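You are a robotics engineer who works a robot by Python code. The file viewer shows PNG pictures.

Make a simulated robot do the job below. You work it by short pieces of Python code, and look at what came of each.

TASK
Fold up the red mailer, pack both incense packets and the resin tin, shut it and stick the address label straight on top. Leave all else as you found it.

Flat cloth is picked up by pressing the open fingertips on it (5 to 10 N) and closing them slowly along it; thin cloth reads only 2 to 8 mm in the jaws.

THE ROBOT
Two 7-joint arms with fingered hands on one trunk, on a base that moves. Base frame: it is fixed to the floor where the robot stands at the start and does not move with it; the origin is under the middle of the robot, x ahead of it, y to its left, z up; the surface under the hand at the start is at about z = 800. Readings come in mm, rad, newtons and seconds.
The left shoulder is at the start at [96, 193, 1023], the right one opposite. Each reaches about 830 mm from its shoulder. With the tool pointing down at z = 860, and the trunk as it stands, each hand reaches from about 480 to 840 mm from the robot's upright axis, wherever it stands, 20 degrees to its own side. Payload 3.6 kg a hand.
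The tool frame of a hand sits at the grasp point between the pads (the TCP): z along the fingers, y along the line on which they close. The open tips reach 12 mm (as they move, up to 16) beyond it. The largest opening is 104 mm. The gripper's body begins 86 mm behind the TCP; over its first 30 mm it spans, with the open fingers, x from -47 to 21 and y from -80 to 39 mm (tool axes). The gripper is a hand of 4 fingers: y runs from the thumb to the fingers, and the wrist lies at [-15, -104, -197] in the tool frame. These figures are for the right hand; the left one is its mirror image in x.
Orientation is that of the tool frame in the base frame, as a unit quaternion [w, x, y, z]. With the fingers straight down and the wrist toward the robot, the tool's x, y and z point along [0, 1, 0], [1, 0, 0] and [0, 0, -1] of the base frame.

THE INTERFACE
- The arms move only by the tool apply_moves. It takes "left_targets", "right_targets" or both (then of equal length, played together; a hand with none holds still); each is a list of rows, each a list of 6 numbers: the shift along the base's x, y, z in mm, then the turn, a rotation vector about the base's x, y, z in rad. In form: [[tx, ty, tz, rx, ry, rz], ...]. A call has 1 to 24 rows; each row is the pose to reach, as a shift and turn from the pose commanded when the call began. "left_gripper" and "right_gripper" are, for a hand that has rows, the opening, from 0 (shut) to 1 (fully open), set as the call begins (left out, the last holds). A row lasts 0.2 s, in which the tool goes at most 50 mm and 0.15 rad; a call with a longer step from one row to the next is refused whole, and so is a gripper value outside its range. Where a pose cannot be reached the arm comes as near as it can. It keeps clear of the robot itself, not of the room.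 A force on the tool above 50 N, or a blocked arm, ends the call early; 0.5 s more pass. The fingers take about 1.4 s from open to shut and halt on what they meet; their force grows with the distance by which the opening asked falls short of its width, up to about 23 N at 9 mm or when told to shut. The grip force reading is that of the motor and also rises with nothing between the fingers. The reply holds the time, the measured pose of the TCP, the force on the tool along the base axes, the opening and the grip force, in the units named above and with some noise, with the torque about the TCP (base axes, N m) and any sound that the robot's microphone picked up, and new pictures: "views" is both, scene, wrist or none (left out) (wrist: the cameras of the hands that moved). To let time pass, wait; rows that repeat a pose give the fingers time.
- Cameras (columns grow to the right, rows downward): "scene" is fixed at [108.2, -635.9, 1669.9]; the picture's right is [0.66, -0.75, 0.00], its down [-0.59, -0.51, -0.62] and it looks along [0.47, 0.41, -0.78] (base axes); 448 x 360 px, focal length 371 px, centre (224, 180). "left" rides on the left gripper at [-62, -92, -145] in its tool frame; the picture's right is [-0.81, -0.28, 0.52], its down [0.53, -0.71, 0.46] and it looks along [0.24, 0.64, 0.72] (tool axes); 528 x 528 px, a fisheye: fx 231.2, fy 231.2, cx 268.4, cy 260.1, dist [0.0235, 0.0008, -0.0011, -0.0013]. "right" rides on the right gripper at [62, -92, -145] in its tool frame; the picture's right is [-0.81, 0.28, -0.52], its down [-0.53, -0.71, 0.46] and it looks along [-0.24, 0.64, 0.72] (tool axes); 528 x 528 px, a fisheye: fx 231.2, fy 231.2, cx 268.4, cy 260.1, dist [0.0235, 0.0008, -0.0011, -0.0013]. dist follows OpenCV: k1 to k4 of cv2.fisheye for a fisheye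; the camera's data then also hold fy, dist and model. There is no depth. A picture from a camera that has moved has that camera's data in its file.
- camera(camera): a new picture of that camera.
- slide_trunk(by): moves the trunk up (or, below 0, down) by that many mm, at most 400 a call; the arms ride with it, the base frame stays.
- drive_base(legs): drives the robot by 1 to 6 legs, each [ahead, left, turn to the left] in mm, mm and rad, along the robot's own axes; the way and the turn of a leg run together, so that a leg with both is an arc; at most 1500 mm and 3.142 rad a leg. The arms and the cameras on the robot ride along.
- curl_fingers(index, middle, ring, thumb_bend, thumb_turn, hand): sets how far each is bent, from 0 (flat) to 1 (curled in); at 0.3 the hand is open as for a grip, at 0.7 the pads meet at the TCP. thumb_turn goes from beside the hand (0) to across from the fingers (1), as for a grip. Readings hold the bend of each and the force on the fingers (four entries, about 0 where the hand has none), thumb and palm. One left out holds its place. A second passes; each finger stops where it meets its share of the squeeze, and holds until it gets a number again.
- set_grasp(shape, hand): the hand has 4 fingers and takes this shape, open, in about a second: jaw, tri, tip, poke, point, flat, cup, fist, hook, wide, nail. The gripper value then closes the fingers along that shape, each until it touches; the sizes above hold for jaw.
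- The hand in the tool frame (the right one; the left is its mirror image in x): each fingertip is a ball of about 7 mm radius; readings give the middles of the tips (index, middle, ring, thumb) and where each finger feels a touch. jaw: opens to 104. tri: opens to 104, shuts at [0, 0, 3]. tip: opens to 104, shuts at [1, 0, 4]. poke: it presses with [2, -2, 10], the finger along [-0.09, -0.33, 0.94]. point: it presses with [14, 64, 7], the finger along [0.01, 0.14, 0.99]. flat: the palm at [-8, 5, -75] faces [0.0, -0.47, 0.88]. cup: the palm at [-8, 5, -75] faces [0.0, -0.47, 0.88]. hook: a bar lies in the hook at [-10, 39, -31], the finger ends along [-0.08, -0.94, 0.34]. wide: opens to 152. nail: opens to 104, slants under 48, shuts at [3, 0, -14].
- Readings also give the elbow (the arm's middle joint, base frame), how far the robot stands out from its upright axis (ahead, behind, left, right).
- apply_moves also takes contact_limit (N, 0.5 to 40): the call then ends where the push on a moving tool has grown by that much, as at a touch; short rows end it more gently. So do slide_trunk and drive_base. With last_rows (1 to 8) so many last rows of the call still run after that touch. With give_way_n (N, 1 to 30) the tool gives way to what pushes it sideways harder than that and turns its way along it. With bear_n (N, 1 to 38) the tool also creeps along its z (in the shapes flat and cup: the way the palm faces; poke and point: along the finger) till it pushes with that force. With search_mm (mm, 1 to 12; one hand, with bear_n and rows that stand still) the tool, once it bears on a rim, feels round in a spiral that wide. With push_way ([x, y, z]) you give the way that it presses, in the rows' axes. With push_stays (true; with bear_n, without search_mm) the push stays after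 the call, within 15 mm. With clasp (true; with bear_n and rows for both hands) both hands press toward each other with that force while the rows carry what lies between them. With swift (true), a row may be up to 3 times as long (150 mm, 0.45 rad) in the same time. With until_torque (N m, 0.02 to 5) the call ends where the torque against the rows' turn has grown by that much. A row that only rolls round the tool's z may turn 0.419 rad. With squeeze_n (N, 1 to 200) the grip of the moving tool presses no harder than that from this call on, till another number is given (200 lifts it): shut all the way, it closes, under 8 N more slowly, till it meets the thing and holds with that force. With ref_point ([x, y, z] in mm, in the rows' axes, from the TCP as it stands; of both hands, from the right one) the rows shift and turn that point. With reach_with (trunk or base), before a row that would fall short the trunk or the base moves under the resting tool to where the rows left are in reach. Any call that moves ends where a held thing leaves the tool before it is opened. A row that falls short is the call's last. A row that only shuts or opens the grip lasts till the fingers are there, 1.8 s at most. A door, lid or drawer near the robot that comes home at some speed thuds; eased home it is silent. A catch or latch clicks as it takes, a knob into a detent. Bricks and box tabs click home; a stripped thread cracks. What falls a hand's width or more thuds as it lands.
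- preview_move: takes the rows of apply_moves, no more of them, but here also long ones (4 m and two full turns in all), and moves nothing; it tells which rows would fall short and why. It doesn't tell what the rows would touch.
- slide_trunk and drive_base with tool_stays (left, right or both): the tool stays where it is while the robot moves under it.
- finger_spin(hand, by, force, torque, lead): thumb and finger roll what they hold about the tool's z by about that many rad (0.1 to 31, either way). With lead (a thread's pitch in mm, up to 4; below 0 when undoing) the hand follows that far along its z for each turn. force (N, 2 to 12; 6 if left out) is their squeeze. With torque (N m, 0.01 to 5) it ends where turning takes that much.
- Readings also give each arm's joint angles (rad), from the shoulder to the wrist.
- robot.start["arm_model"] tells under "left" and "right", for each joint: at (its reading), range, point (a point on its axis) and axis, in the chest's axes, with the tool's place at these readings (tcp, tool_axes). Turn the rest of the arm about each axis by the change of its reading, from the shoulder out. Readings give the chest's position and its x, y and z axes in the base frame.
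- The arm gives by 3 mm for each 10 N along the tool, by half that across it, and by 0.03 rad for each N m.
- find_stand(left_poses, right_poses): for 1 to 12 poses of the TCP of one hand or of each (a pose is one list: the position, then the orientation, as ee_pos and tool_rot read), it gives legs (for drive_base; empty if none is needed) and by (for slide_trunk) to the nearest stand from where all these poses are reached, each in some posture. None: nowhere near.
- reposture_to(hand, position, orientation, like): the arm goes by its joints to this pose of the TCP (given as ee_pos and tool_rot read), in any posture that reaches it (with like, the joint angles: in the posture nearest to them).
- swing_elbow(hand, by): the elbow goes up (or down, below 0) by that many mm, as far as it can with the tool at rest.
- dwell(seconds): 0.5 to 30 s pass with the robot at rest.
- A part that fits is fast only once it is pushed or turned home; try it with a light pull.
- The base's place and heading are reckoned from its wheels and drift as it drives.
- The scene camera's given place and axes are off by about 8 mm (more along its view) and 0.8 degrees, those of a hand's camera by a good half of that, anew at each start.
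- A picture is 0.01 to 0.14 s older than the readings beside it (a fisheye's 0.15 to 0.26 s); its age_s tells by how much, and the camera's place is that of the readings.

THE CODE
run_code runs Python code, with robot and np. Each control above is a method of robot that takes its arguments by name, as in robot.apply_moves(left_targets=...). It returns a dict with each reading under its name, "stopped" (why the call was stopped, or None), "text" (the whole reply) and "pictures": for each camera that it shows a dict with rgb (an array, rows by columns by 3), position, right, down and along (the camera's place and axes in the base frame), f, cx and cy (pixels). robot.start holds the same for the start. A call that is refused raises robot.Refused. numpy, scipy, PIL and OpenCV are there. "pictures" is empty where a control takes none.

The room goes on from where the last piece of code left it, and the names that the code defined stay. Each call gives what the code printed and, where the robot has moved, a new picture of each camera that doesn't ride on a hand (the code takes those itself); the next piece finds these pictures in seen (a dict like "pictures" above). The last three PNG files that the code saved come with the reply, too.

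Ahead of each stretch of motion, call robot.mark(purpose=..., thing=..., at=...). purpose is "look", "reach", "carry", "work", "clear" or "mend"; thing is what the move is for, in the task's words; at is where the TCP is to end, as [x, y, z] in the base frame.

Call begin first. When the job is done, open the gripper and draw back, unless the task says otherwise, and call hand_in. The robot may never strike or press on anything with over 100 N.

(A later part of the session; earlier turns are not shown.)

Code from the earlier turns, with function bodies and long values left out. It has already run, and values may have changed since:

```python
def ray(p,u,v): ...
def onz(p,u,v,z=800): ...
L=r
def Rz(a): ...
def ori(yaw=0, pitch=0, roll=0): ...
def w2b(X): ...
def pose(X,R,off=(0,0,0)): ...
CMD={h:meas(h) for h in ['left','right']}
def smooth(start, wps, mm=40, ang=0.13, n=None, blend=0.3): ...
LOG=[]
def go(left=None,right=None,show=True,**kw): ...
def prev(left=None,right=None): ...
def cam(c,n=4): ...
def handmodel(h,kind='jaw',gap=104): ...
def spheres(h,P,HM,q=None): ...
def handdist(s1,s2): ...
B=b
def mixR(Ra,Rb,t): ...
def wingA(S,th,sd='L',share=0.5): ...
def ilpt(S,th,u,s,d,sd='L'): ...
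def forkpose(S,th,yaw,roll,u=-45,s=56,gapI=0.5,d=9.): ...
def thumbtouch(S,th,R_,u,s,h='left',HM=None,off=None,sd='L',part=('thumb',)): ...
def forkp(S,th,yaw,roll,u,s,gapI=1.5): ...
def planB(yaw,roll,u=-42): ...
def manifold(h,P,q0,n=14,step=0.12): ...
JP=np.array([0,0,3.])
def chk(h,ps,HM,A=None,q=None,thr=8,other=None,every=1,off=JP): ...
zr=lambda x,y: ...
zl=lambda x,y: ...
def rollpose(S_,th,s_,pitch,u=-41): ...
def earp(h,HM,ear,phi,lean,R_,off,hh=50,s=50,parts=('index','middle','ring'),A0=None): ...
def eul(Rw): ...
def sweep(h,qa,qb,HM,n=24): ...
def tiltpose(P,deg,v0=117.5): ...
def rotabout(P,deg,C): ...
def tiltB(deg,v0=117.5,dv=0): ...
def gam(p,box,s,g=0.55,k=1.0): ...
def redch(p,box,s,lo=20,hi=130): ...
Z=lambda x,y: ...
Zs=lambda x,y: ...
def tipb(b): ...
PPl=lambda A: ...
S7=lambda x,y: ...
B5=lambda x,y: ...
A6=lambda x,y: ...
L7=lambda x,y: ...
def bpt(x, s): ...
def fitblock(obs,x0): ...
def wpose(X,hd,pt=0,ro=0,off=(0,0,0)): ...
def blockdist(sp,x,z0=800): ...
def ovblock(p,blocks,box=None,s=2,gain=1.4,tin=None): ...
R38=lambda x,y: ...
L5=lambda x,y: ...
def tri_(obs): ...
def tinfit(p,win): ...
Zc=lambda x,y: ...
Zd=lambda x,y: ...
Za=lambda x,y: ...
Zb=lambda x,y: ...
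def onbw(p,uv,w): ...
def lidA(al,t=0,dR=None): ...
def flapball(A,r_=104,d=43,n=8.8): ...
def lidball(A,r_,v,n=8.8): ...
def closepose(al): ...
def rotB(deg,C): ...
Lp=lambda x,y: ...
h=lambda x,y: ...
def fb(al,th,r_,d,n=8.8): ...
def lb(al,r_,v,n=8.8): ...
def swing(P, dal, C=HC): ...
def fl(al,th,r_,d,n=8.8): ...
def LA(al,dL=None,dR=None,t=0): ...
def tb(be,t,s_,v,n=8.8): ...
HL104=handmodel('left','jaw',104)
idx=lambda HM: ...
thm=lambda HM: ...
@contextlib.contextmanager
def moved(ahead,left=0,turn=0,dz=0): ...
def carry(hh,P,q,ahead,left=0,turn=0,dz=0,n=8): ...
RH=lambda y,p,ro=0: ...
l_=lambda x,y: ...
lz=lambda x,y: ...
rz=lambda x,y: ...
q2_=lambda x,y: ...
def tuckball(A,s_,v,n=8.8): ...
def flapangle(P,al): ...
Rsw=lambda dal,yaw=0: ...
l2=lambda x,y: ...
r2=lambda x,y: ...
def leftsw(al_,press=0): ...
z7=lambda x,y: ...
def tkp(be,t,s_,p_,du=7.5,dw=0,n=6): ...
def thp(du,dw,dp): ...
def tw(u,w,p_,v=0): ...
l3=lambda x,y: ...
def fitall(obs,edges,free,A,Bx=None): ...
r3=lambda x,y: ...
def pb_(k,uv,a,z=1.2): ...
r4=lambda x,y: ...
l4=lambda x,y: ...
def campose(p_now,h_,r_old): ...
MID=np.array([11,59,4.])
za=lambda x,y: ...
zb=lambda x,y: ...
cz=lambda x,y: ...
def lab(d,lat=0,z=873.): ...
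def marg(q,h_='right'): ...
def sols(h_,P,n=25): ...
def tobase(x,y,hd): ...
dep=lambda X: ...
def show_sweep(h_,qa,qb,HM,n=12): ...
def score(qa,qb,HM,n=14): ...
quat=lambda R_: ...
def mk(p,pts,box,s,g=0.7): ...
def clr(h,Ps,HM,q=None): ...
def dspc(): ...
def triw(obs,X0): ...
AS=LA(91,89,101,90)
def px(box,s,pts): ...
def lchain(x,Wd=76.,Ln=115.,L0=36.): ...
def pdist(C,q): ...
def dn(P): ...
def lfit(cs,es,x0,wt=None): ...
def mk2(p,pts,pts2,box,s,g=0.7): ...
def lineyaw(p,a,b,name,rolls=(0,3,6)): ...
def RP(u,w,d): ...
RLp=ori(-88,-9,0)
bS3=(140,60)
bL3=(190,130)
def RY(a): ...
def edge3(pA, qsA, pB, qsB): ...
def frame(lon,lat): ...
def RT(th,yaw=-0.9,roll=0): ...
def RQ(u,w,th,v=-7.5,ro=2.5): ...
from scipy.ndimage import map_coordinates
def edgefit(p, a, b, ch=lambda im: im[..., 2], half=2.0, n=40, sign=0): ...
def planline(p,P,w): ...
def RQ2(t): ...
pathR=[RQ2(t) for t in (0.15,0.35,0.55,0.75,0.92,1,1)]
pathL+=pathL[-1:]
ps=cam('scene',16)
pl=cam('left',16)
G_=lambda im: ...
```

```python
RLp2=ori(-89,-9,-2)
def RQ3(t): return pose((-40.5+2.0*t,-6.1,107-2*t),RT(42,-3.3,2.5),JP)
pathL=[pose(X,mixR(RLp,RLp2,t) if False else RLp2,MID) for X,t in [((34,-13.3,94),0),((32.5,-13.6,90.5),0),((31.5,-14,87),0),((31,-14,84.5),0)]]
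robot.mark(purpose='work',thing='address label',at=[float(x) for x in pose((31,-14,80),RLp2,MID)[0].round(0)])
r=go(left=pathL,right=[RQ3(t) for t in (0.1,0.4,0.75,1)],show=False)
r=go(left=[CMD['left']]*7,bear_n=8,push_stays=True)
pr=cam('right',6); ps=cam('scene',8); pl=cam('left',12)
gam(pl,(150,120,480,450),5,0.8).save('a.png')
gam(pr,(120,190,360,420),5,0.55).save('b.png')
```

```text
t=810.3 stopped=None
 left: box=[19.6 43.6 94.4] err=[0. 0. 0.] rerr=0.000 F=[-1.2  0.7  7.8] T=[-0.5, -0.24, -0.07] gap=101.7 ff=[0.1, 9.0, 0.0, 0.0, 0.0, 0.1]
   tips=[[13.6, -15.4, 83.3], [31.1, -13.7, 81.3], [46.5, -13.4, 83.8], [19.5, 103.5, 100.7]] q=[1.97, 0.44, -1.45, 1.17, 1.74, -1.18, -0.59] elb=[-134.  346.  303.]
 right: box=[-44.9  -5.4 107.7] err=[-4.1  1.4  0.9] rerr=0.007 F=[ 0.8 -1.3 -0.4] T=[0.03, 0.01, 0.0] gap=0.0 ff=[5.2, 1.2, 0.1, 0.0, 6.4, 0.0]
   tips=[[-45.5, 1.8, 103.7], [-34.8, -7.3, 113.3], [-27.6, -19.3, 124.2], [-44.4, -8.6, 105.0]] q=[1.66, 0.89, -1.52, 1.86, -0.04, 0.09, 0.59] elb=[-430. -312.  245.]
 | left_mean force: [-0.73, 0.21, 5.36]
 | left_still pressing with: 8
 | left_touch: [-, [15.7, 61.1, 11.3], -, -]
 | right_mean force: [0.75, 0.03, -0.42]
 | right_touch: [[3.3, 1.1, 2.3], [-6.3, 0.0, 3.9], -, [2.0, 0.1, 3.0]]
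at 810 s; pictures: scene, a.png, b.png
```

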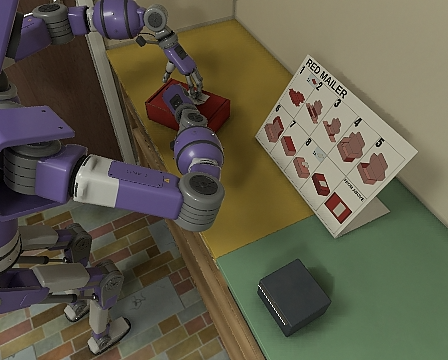

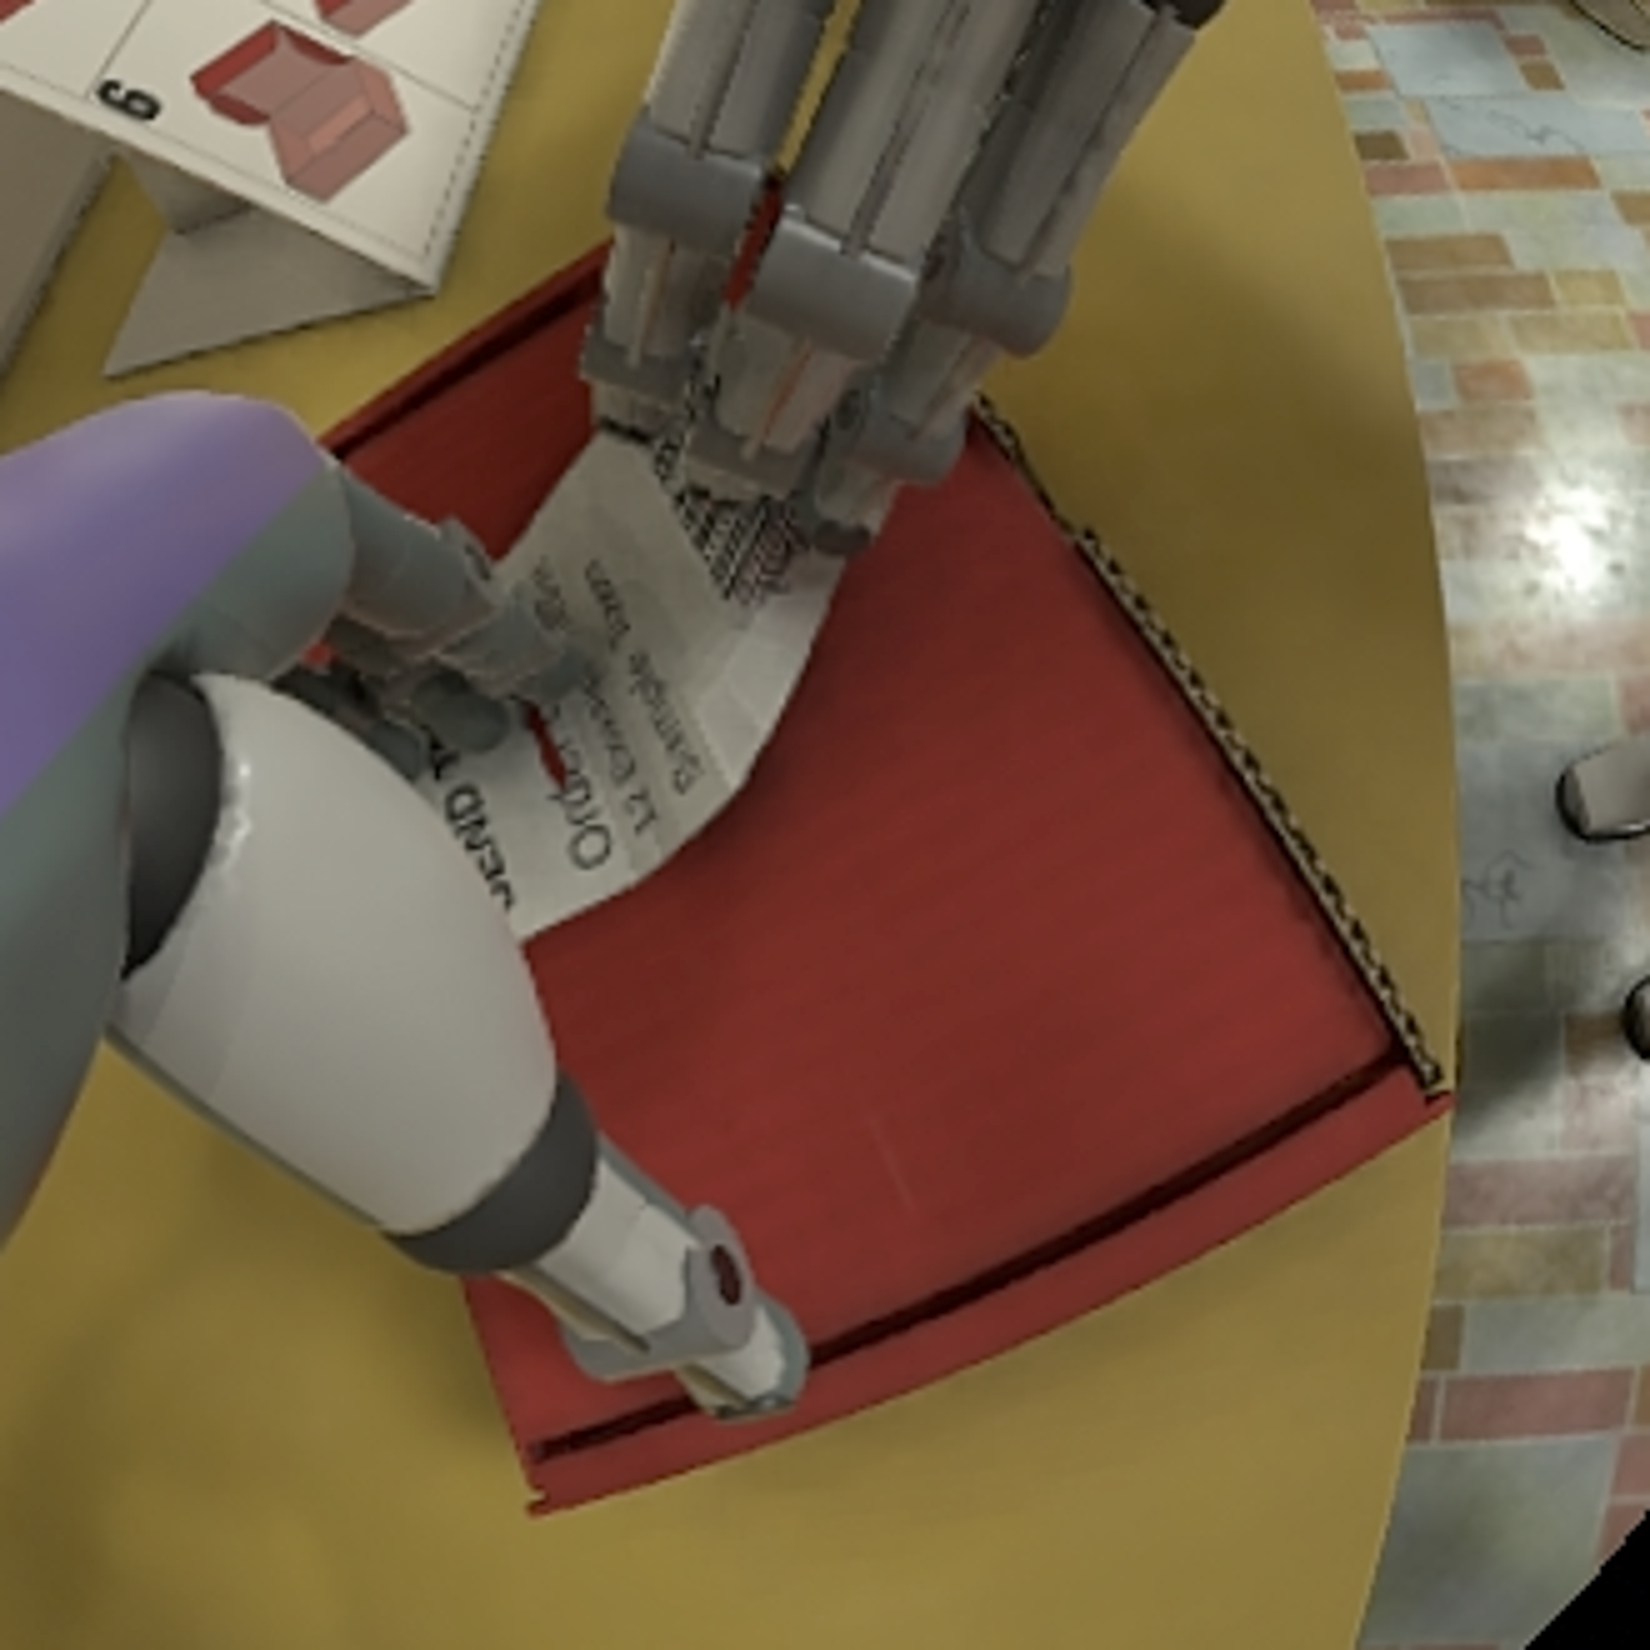

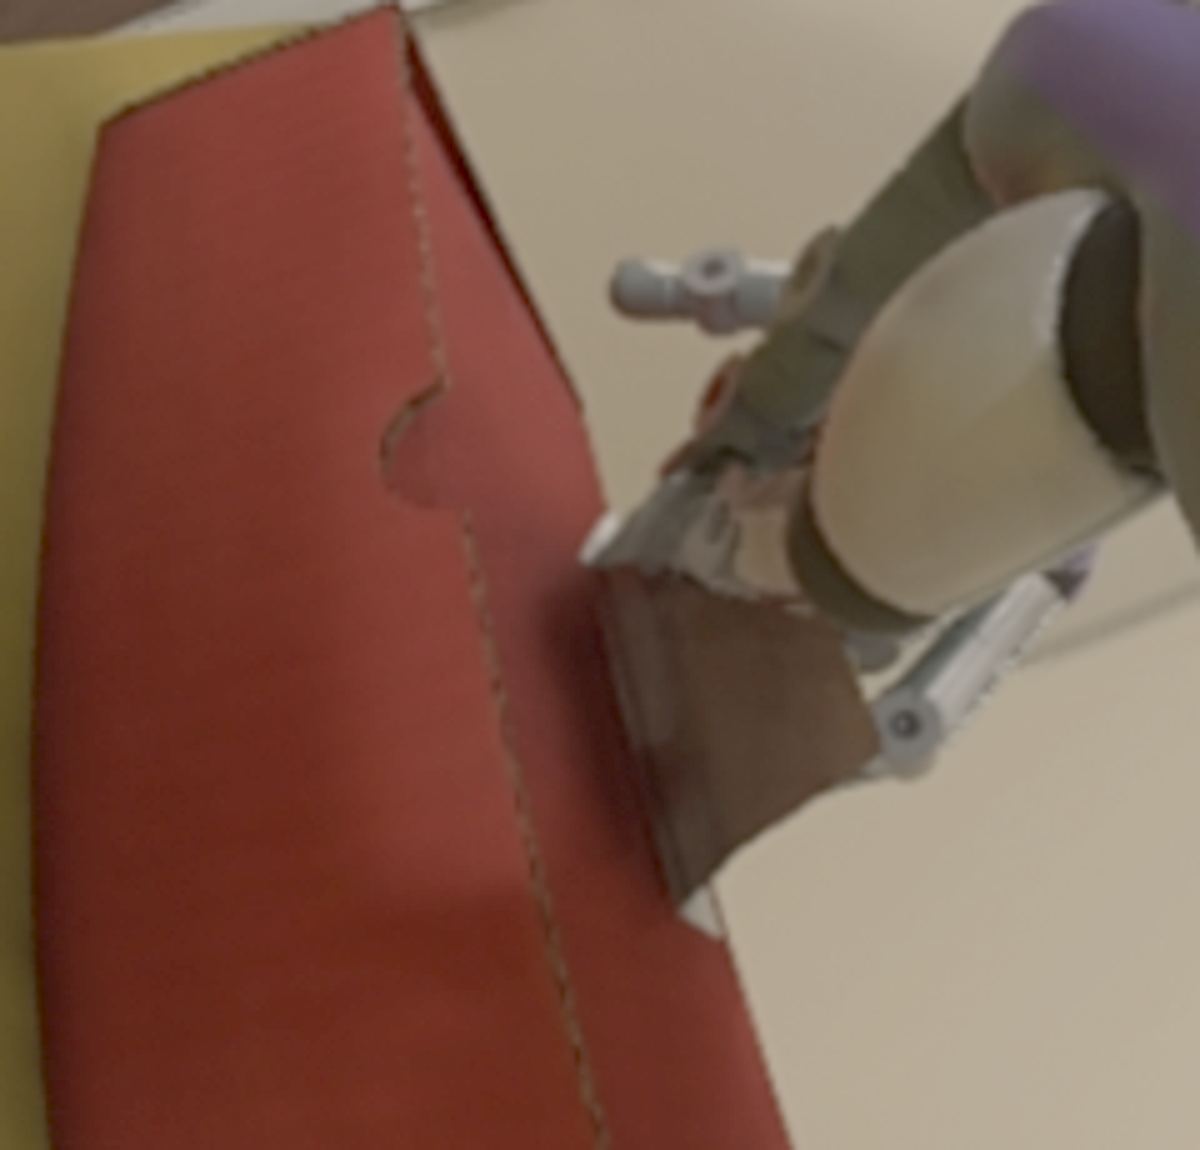

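```python
C0=CMD['right']; Rb=Rz(-B[3])@C0[1]; print(Rb.round(2)); J=w2b(C0[0]+C0[1]@JP); print(J)
HR30=handmodel('right','jaw',30)
back=lambda d,up=0: (C0[0]-C0[1][:,2]*d+np.array([0,0,up]),C0[1])
RING=np.array([-27.3,23,0.])
ST0=pose((-98,-22,58),Rb,RING); ST1=pose((-82,-22,56),Rb,RING)
pth=[back(0),back(0),back(1),back(6),back(14),back(24)]+smooth(back(24),[pose((-100,-14,112),Rb,JP),ST0],mm=22)
print(len(pth))
spL=spheres('left',pose((-50,-15,78),RLp2,MID),HL104,np.array(L['left_joint angles']))
q=chk('right',pth+[ST1],HR30,AS,thr=14); clr('right',[ST0,ST1],HR30,q)
for v in (-40,-15,10):
    spL=spheres('left',pose((-50,v,78),RLp2,MID),HL104,np.array(L['left_joint angles'])); print(v,handdist(spheres('right',ST1,HR30,q),spL))
prev(right=pth+[ST1])
S=[pose((u,v,80),RLp2,MID) for u,v in [(31,-15),(-50,-15),(42,-40),(-50,-40),(42,10),(-50,10)]]
chk('left',S,HL104,AS,thr=5,off=MID)
```

```text
[[-0.64  0.14  0.76]
 [ 0.48  0.84  0.25]
 [-0.6   0.52 -0.6 ]]
[-38.5  -6.1 105. ]
12
  0 [-38.  -6. 105.] e 0 [ 1.7  0.9 -1.5  1.8 -0.   0.1  0.6]  thumb-lid:12 
  1 [-38.  -6. 105.] e 0 [ 1.7  0.9 -1.5  1.8 -0.   0.1  0.6]  thumb-lid:12 
  2 [-39.  -6. 106.] e 0 [ 1.7  0.9 -1.5  1.8 -0.   0.1  0.6]  thumb-lid:13 
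  3 [-43.  -8. 109.] e 0 [ 1.7  0.9 -1.5  1.9 -0.   0.1  0.6]   
  4 [-49. -10. 113.] e 0 [ 1.7  0.9 -1.5  1.9 -0.   0.1  0.6]   
  5 [-57. -12. 119.] e 0 [ 1.7  1.  -1.5  1.9 -0.   0.1  0.6]   
  6 [-77. -13. 116.] e 0 [ 1.6  1.  -1.5  2.  -0.   0.1  0.6]   
  7 [-95. -15. 106.] e 0 [ 1.6  1.  -1.5  2.  -0.1  0.1  0.6]   
  8 [-103.  -18.   88.] e 0 [ 1.5  1.  -1.4  2.  -0.1  0.1  0.5]   
  9 [-109.  -21.   68.] e 0 [ 1.4  1.  -1.3  2.  -0.1  0.1  0.5]   
  10 [-112.  -24.   48.] e 0 [ 1.3  1.  -1.3  2.  -0.1  0.2  0.4]  ring-F:12 
  11 [-116.  -27.   28.] e 0 [ 1.2  1.  -1.2  1.9 -0.1  0.2  0.4]  thumb-table:8 cam-table:9 
  12 [-100.  -27.   26.] e 0 [ 1.2  1.  -1.3  1.9 -0.1  0.2  0.4]  middle-F:6 middle-tuck:10 ring-F:-1 ring-lid:10 ring-tuck:3 thumb-table:6 cam-table:7 
0 [644.  41. 830.] e 0 [ 1.2  1.  -1.2  1.9 -0.1  0.2  0.4] {'index/ctr': 27, 'thumb/ctr': 8, 'thenar/ctr': 31, 'cam/ctr': 15}
1 [660.  45. 828.] e 0 [ 1.2  1.  -1.3  1.9 -0.1  0.2  0.4] {'index/ctr': 25, 'middle/ctr': 35, 'thumb/ctr': 6, 'thenar/ctr': 29, 'cam/ctr': 8}
-40 (16, 'ring', 'index')
-15 (9, 'ring', 'index')
10 (23, 'ring', 'index')
every row is in reach
right fingertips at the last pose, as now bent (base frame): [[655.0, 52.0, 824.0], [667.0, 46.0, 834.0], [676.0, 36.0, 844.0], [658.0, 43.0, 825.0]]
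  0 [ 31. -15.  80.] e 0 [ 2.   0.4 -1.5  1.2  1.7 -1.2 -0.6] h198 w250 index-lid:0 middle-lid:-2 ring-lid:1 
  1 [-50. -15.  80.] e 0 [ 2.   0.6 -1.5  1.6  1.6 -1.1 -0.3] h169 w219 index-F:3 index-lid:1 index-tuck:3 middle-lid:-1 ring-lid:2 
  2 [ 42. -40.  80.] e 0 [ 2.   0.3 -1.5  1.   1.8 -1.2 -0.6] h225 w278 index-lid:0 middle-lid:-2 ring-lid:1 
  3 [-50. -40.  80.] e 0 [ 2.   0.5 -1.5  1.5  1.6 -1.1 -0.2] h187 w236 index-F:3 index-lid:1 index-tuck:3 middle-lid:-1 ring-lid:2 
  4 [42. 10. 80.] e 0 [ 2.   0.5 -1.5  1.2  1.8 -1.2 -0.6] h188 w238 index-lid:0 middle-lid:-2 ring-lid:1 
  5 [-50.  10.  80.] e 0 [ 2.   0.6 -1.5  1.7  1.7 -1.1 -0.3] h156 w202 index-F:3 index-lid:1 index-tuck:3 middle-lid:-1 ring-lid:2
at 810 s; pictures: scene
```

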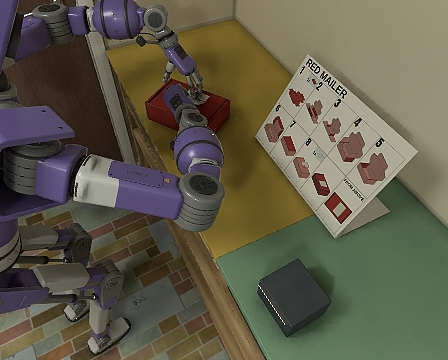

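```python
robot.mark(purpose='clear',thing='address label',at=[float(x) for x in back(40,0)[0].round(0)])
r=go(right=[back(0),back(0),back(0),back(1),back(5),back(11),back(19),back(29),back(40,-3),back(48,-8)],right_gripper=0.29)
pr=cam('right',6); ps=cam('scene',8); pl=cam('left',12)
gam(pl,(150,120,480,450),5,0.8).save('a.png')
gam(pr,(120,190,360,420),5,0.55).save('b.png')
```

```text
t=814.0 stopped=None
 left: box=[20.9 40.8 94.7] err=[ 1.3 -2.8  0.3] rerr=0.000 F=[-0.2  0.6  8.2] T=[-0.4, -0.21, -0.02] gap=101.6 ff=[0.1, 7.9, 0.0, 0.0, 0.0, 0.0]
   tips=[[14.9, -18.2, 83.6], [33.0, -16.2, 81.9], [47.9, -16.2, 84.1], [20.8, 100.7, 101.0]] q=[1.97, 0.43, -1.45, 1.16, 1.74, -1.18, -0.6] elb=[-133.  347.  303.]
 right: box=[-79.8 -17.9 128.3] err=[-2.7  1.   0.5] rerr=0.004 F=[ 0.2 -0.6  0.4] T=[-0.02, 0.03, 0.03] gap=31.7 ff=[0.0, 0.0, 0.0, 0.0, 0.4, 0.1]
   tips=[[-77.0, 4.4, 133.9], [-66.6, -3.9, 143.6], [-58.7, -12.5, 157.6], [-83.2, -35.4, 114.8]] q=[1.69, 1.02, -1.53, 2.02, -0.03, 0.06, 0.61] elb=[-462. -329.  264.]
 | left_still pressing with: 8
 | left_touch: [-, [15.6, 61.1, 11.4], -, -]
 | right_touch: [-, -, -, [-3.4, -17.1, 2.2]]
at 814 s; pictures: scene, a.png, b.png
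```

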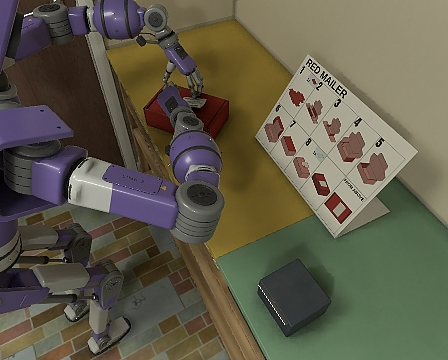

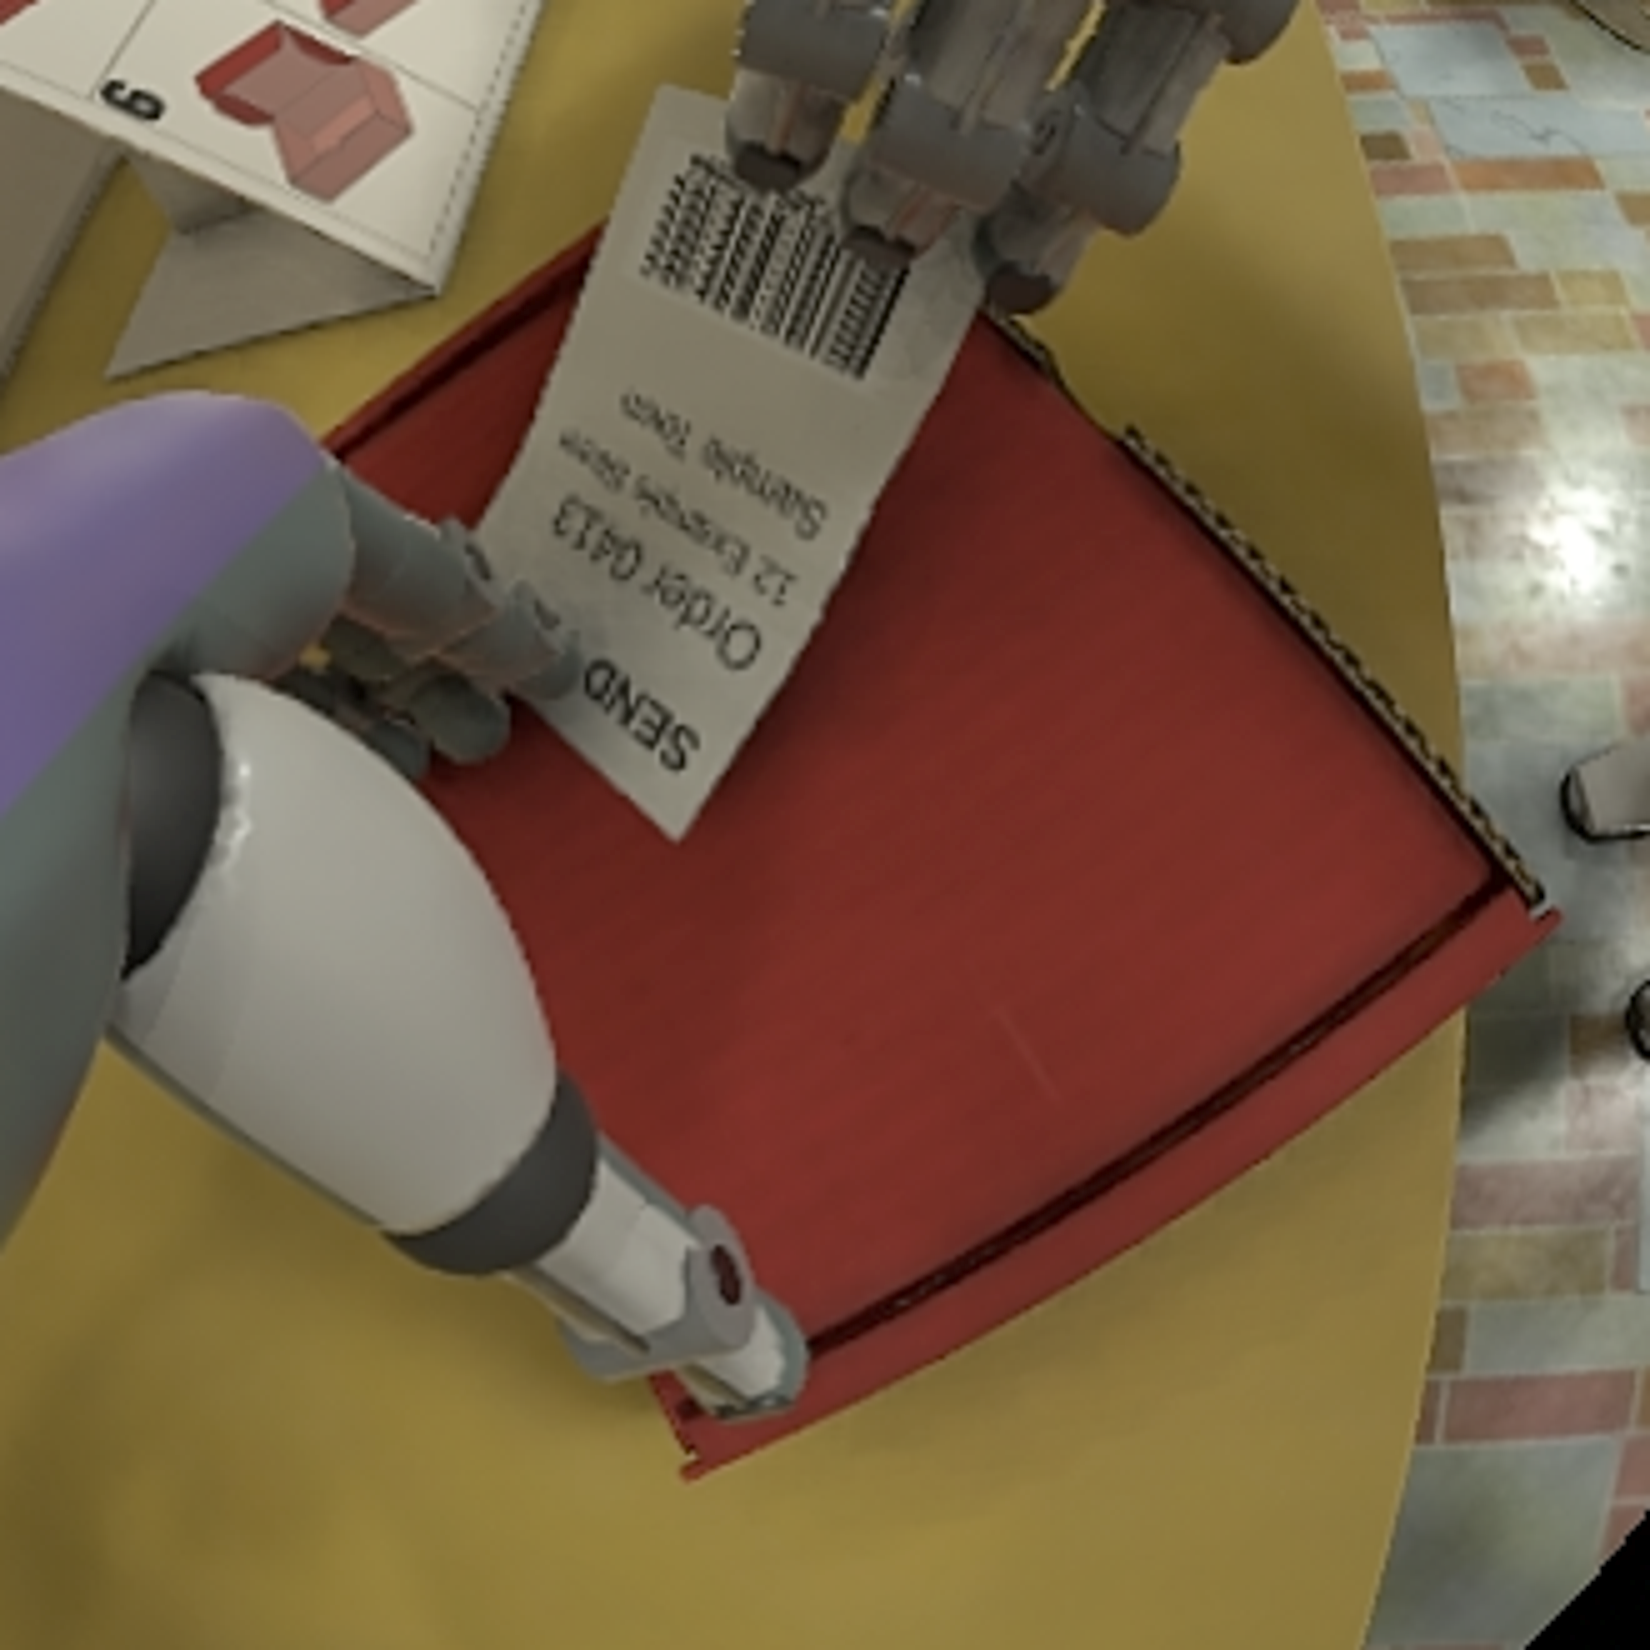

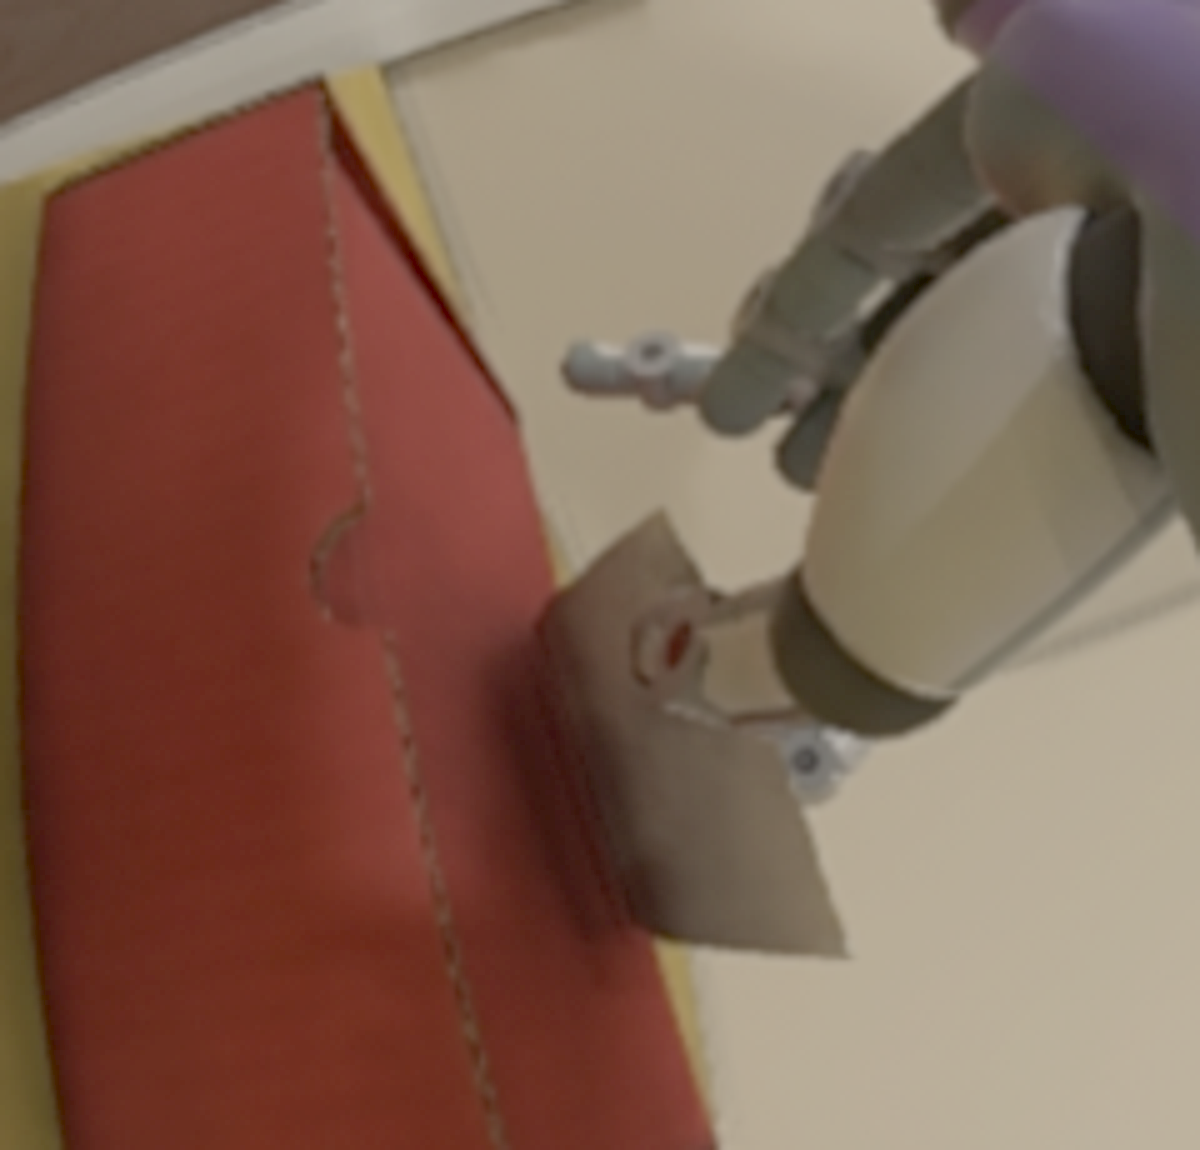

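```python
bL6=(150,120)
def P_(q,w): return w2b(onz(pl,*px(bL6,5,[q])[0],800+w)).round(1)
print('box FLc',P_((1560,915),76),'BLc',P_((685,1478),76),'notch',P_((1128,428),73),P_((1052,355),73))
print('box front',planline(pl,edgefit(pl,*px(bL6,5,[(1145,435),(1530,878)]),ch=G_,half=2.5),73))
print('box left',planline(pl,edgefit(pl,*px(bL6,5,[(720,1465),(1440,1003)]),ch=G_,half=3.5),76))
print('box right',planline(pl,edgefit(pl,*px(bL6,5,[(340,428),(595,228)]),ch=G_,half=2.5),75))
print('label FL',P_((678,843),74.5),'far edge',P_((520,697),74.5),'left',P_((790,680),74.5),P_((740,752),74.5),'right',P_((480,525),74.5))
print('label far',planline(pl,edgefit(pl,*px(bL6,5,[(535,712),(665,832)]),ch=G_,half=2),74.5))
print('NR',tri_([(pl,px(bL6,5,[(660,85)])[0]),(pr,px((120,190),5,[(853,958)])[0])]))
print('NL rays',[ (w2b(pr['position'])+Rz(-B[3])@ray(pr,*px((120,190),5,[(665,508)])[0])/np.linalg.norm(ray(pr,*px((120,190),5,[(665,508)])[0]))*t).round(0).tolist() for t in (150,160,170,180)])
gam(ps,(130,60,250,160),14,0.7).save('a.png')
gam(pr,(210,275,310,395),14,0.55).save('b.png')
print(LOG[-1] if isinstance(LOG,list) else '')
```

```text
box FLc [-100.1  102.7   76. ] BLc [ 45.6 115.5  76. ] notch [-92.2  -0.7  73. ] [-90.7 -22.   73. ]
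box front (array([-95.5,  51.3]), 4.69, 0.53)
box left (array([-20.3, 106.3]), 6.18, 2.79)
box right (array([   4.6, -118.6]), 4.4, 0.37)
label FL [ 8.6 22.8 74.5] far edge [ 24.8 -18.8  74.5] left [-20.1   7.4  74.5] [-7.2 14.1 74.5] right [ 19.5 -61.   74.5]
label far (array([16.1,  3.3]), 20.96, 0.09)
NR (array([-58.5, -86.7, 122. ]), np.float64(0.8))
NL rays [[-111.0, -32.0, 119.0], [-102.0, -27.0, 119.0], [-94.0, -22.0, 118.0], [-85.0, -17.0, 117.0]]
{'stopped': None, 'text': "time: 814.0\nleft_ee_pos: [764.6, 139.7, 894.7]\nleft_tool_rot: [-0.069, 0.99, 0.117, -0.025]\nleft_contact_force: [-0.3, 0.5, 8.2]\nleft_still pressing with: 8\nleft_wrist_torque: [-0.4, -0.21, -0.02]\nleft_finger_gap: 101.6\nleft_gripper_force: 0.1\nleft_shape: jaw\nleft_bend: [0.3, 0.31, 0.3, 0.3, 0.97]\nleft_finger forces: [0.1, 7.9, 0.0, 0.0, 0.0, 0.0]\nleft_fingertips: [[-6.3, 59.9, 2.8], [11.8, 58.3, 4.1], [26.6, 58.1, 1.4], [0.4, -60.2, 2.3]]\nleft_touch: [-, [15.6, 61.1, 11.4], -, -]\nleft_joint angles: [1.972, 0.431, -1.452, 1.162, 1.742, -1.175, -0.597]\nleft_elbow: [545.8, 403.5, 1103.0]\nright_ee_pos: [679.6, 60.0, 928.3]\nright_tool_rot: [0.361, 0.078, 0.892, 0.262]\nright_contact_force: [0.3, -0.5, 0.4]\nright_wrist_torque: [-0.02, 0.03, 0.03]\nright_finger_gap: 31.7\nright_gripper_force: 0.0\nright_shape: jaw\nright_bend: [0.58, 0.58, 0.58, 0.57, 1.0]\nright_finger forces: [0.0, 0.0, 0.0, 0.0, 0.4, 0.1]\nright_fingertips: [[5.6, 22.0, 4.2], [-10.9, 21.6, 4.2], [-28.5, 22.8, -0.3], [1.9, -22.3, 1.2]]\nright_touch: [-, -, -, [-3.4, -17.1, 2.2]]\nright_joint angles: [1.693, 1.025, -1.534, 2.019, -0.033, 0.063, 0.606]\nright_elbow: [376.7, -328.6, 1063.7]\nright joints allow a turn about the tool's z of: [2.094, -4.189]\ntrunk travel left (down, up): [-372.0, 164.0]\nrobot x, y, heading: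 [157.0, 131.8, -0.067]\nstands out: [664.0, 268.0, 367.0, 509.0]\nchest position: [215.5, 125.8, 1147.7]\nchest axes: [[0.8612, -0.055, -0.5052], [0.0637, 0.998, 0.0], [0.5042, -0.0321, 0.863]]", 'time': 814.0, 'left_ee_pos': [764.6, 139.7, 894.7], 'left_tool_rot': [-0.069, 0.99, 0.117, -0.025], 'left_contact_force': [-0.3, 0.5, 8.2], 'left_still pressing with': 8, 'left_wrist_torque': [-0.4, -0.21, -0.02], 'left_finger_gap': 101.6, 'left_gripper_force': 0.1, 'left_shape': 'jaw', 'left_bend': [0.3, 0.31, 0.3, 0.3, 0.97], 'left_finger forces': [0.1, 7.9, 0.0, 0.0, 0.0, 0.0], 'left_fingertips': [[-6.3, 59.9, 2.8], [11.8, 58.3, 4.1], [26.6, 58.1, 1.4], [0.4, -60.2, 2.3]], 'left_touch': [None, [15.6, 61.1, 11.4], None, None], 'left_joint angles': [1.972, 0.431, -1.452, 1.162, 1.742, -1.175, -0.597], 'left_elbow': [545.8, 403.5, 1103.0], 'right_ee_pos': [679.6, 60.0, 928.3], 'right_tool_rot': [0.361, 0.078, 0.892, 0.262], 'right_contact_force': [0.3, -0.5, 0.4], 'right_wrist_torque': [-0.02, 0.03, 0.03], 'right_finger_gap': 31.7, 'right_gripper_force': 0.0, 'right_shape': 'jaw', 'right_bend': [0.58, 0.58, 0.58, 0.57, 1.0], 'right_finger forces': [0.0, 0.0, 0.0, 0.0, 0.4, 0.1], 'right_fingertips': [[5.6, 22.0, 4.2], [-10.9, 21.6, 4.2], [-28.5, 22.8, -0.3], [1.9, -22.3, 1.2]], 'right_touch': [None, None, None, [-3.4, -17.1, 2.2]], 'right_joint angles': [1.693, 1.025, -1.534, 2.019, -0.033, 0.063, 0.606], 'right_elbow': [376.7, -328.6, 1063.7], "right joints allow a turn about the tool's z of": [2.094, -4.189], 'trunk travel left (down, up)': [-372.0, 164.0], 'robot x, y, heading': [157.0, 131.8, -0.067], 'stands out': [664.0, 268.0, 367.0, 509.0], 'chest position': [215.5, 125.8, 1147.7], 'chest axes': [[0.8612, -0.055, -0.5052], [0.0637, 0.998, 0.0], [0.5042, -0.0321, 0.863]]}
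at 814 s; pictures: a.png, b.png
```

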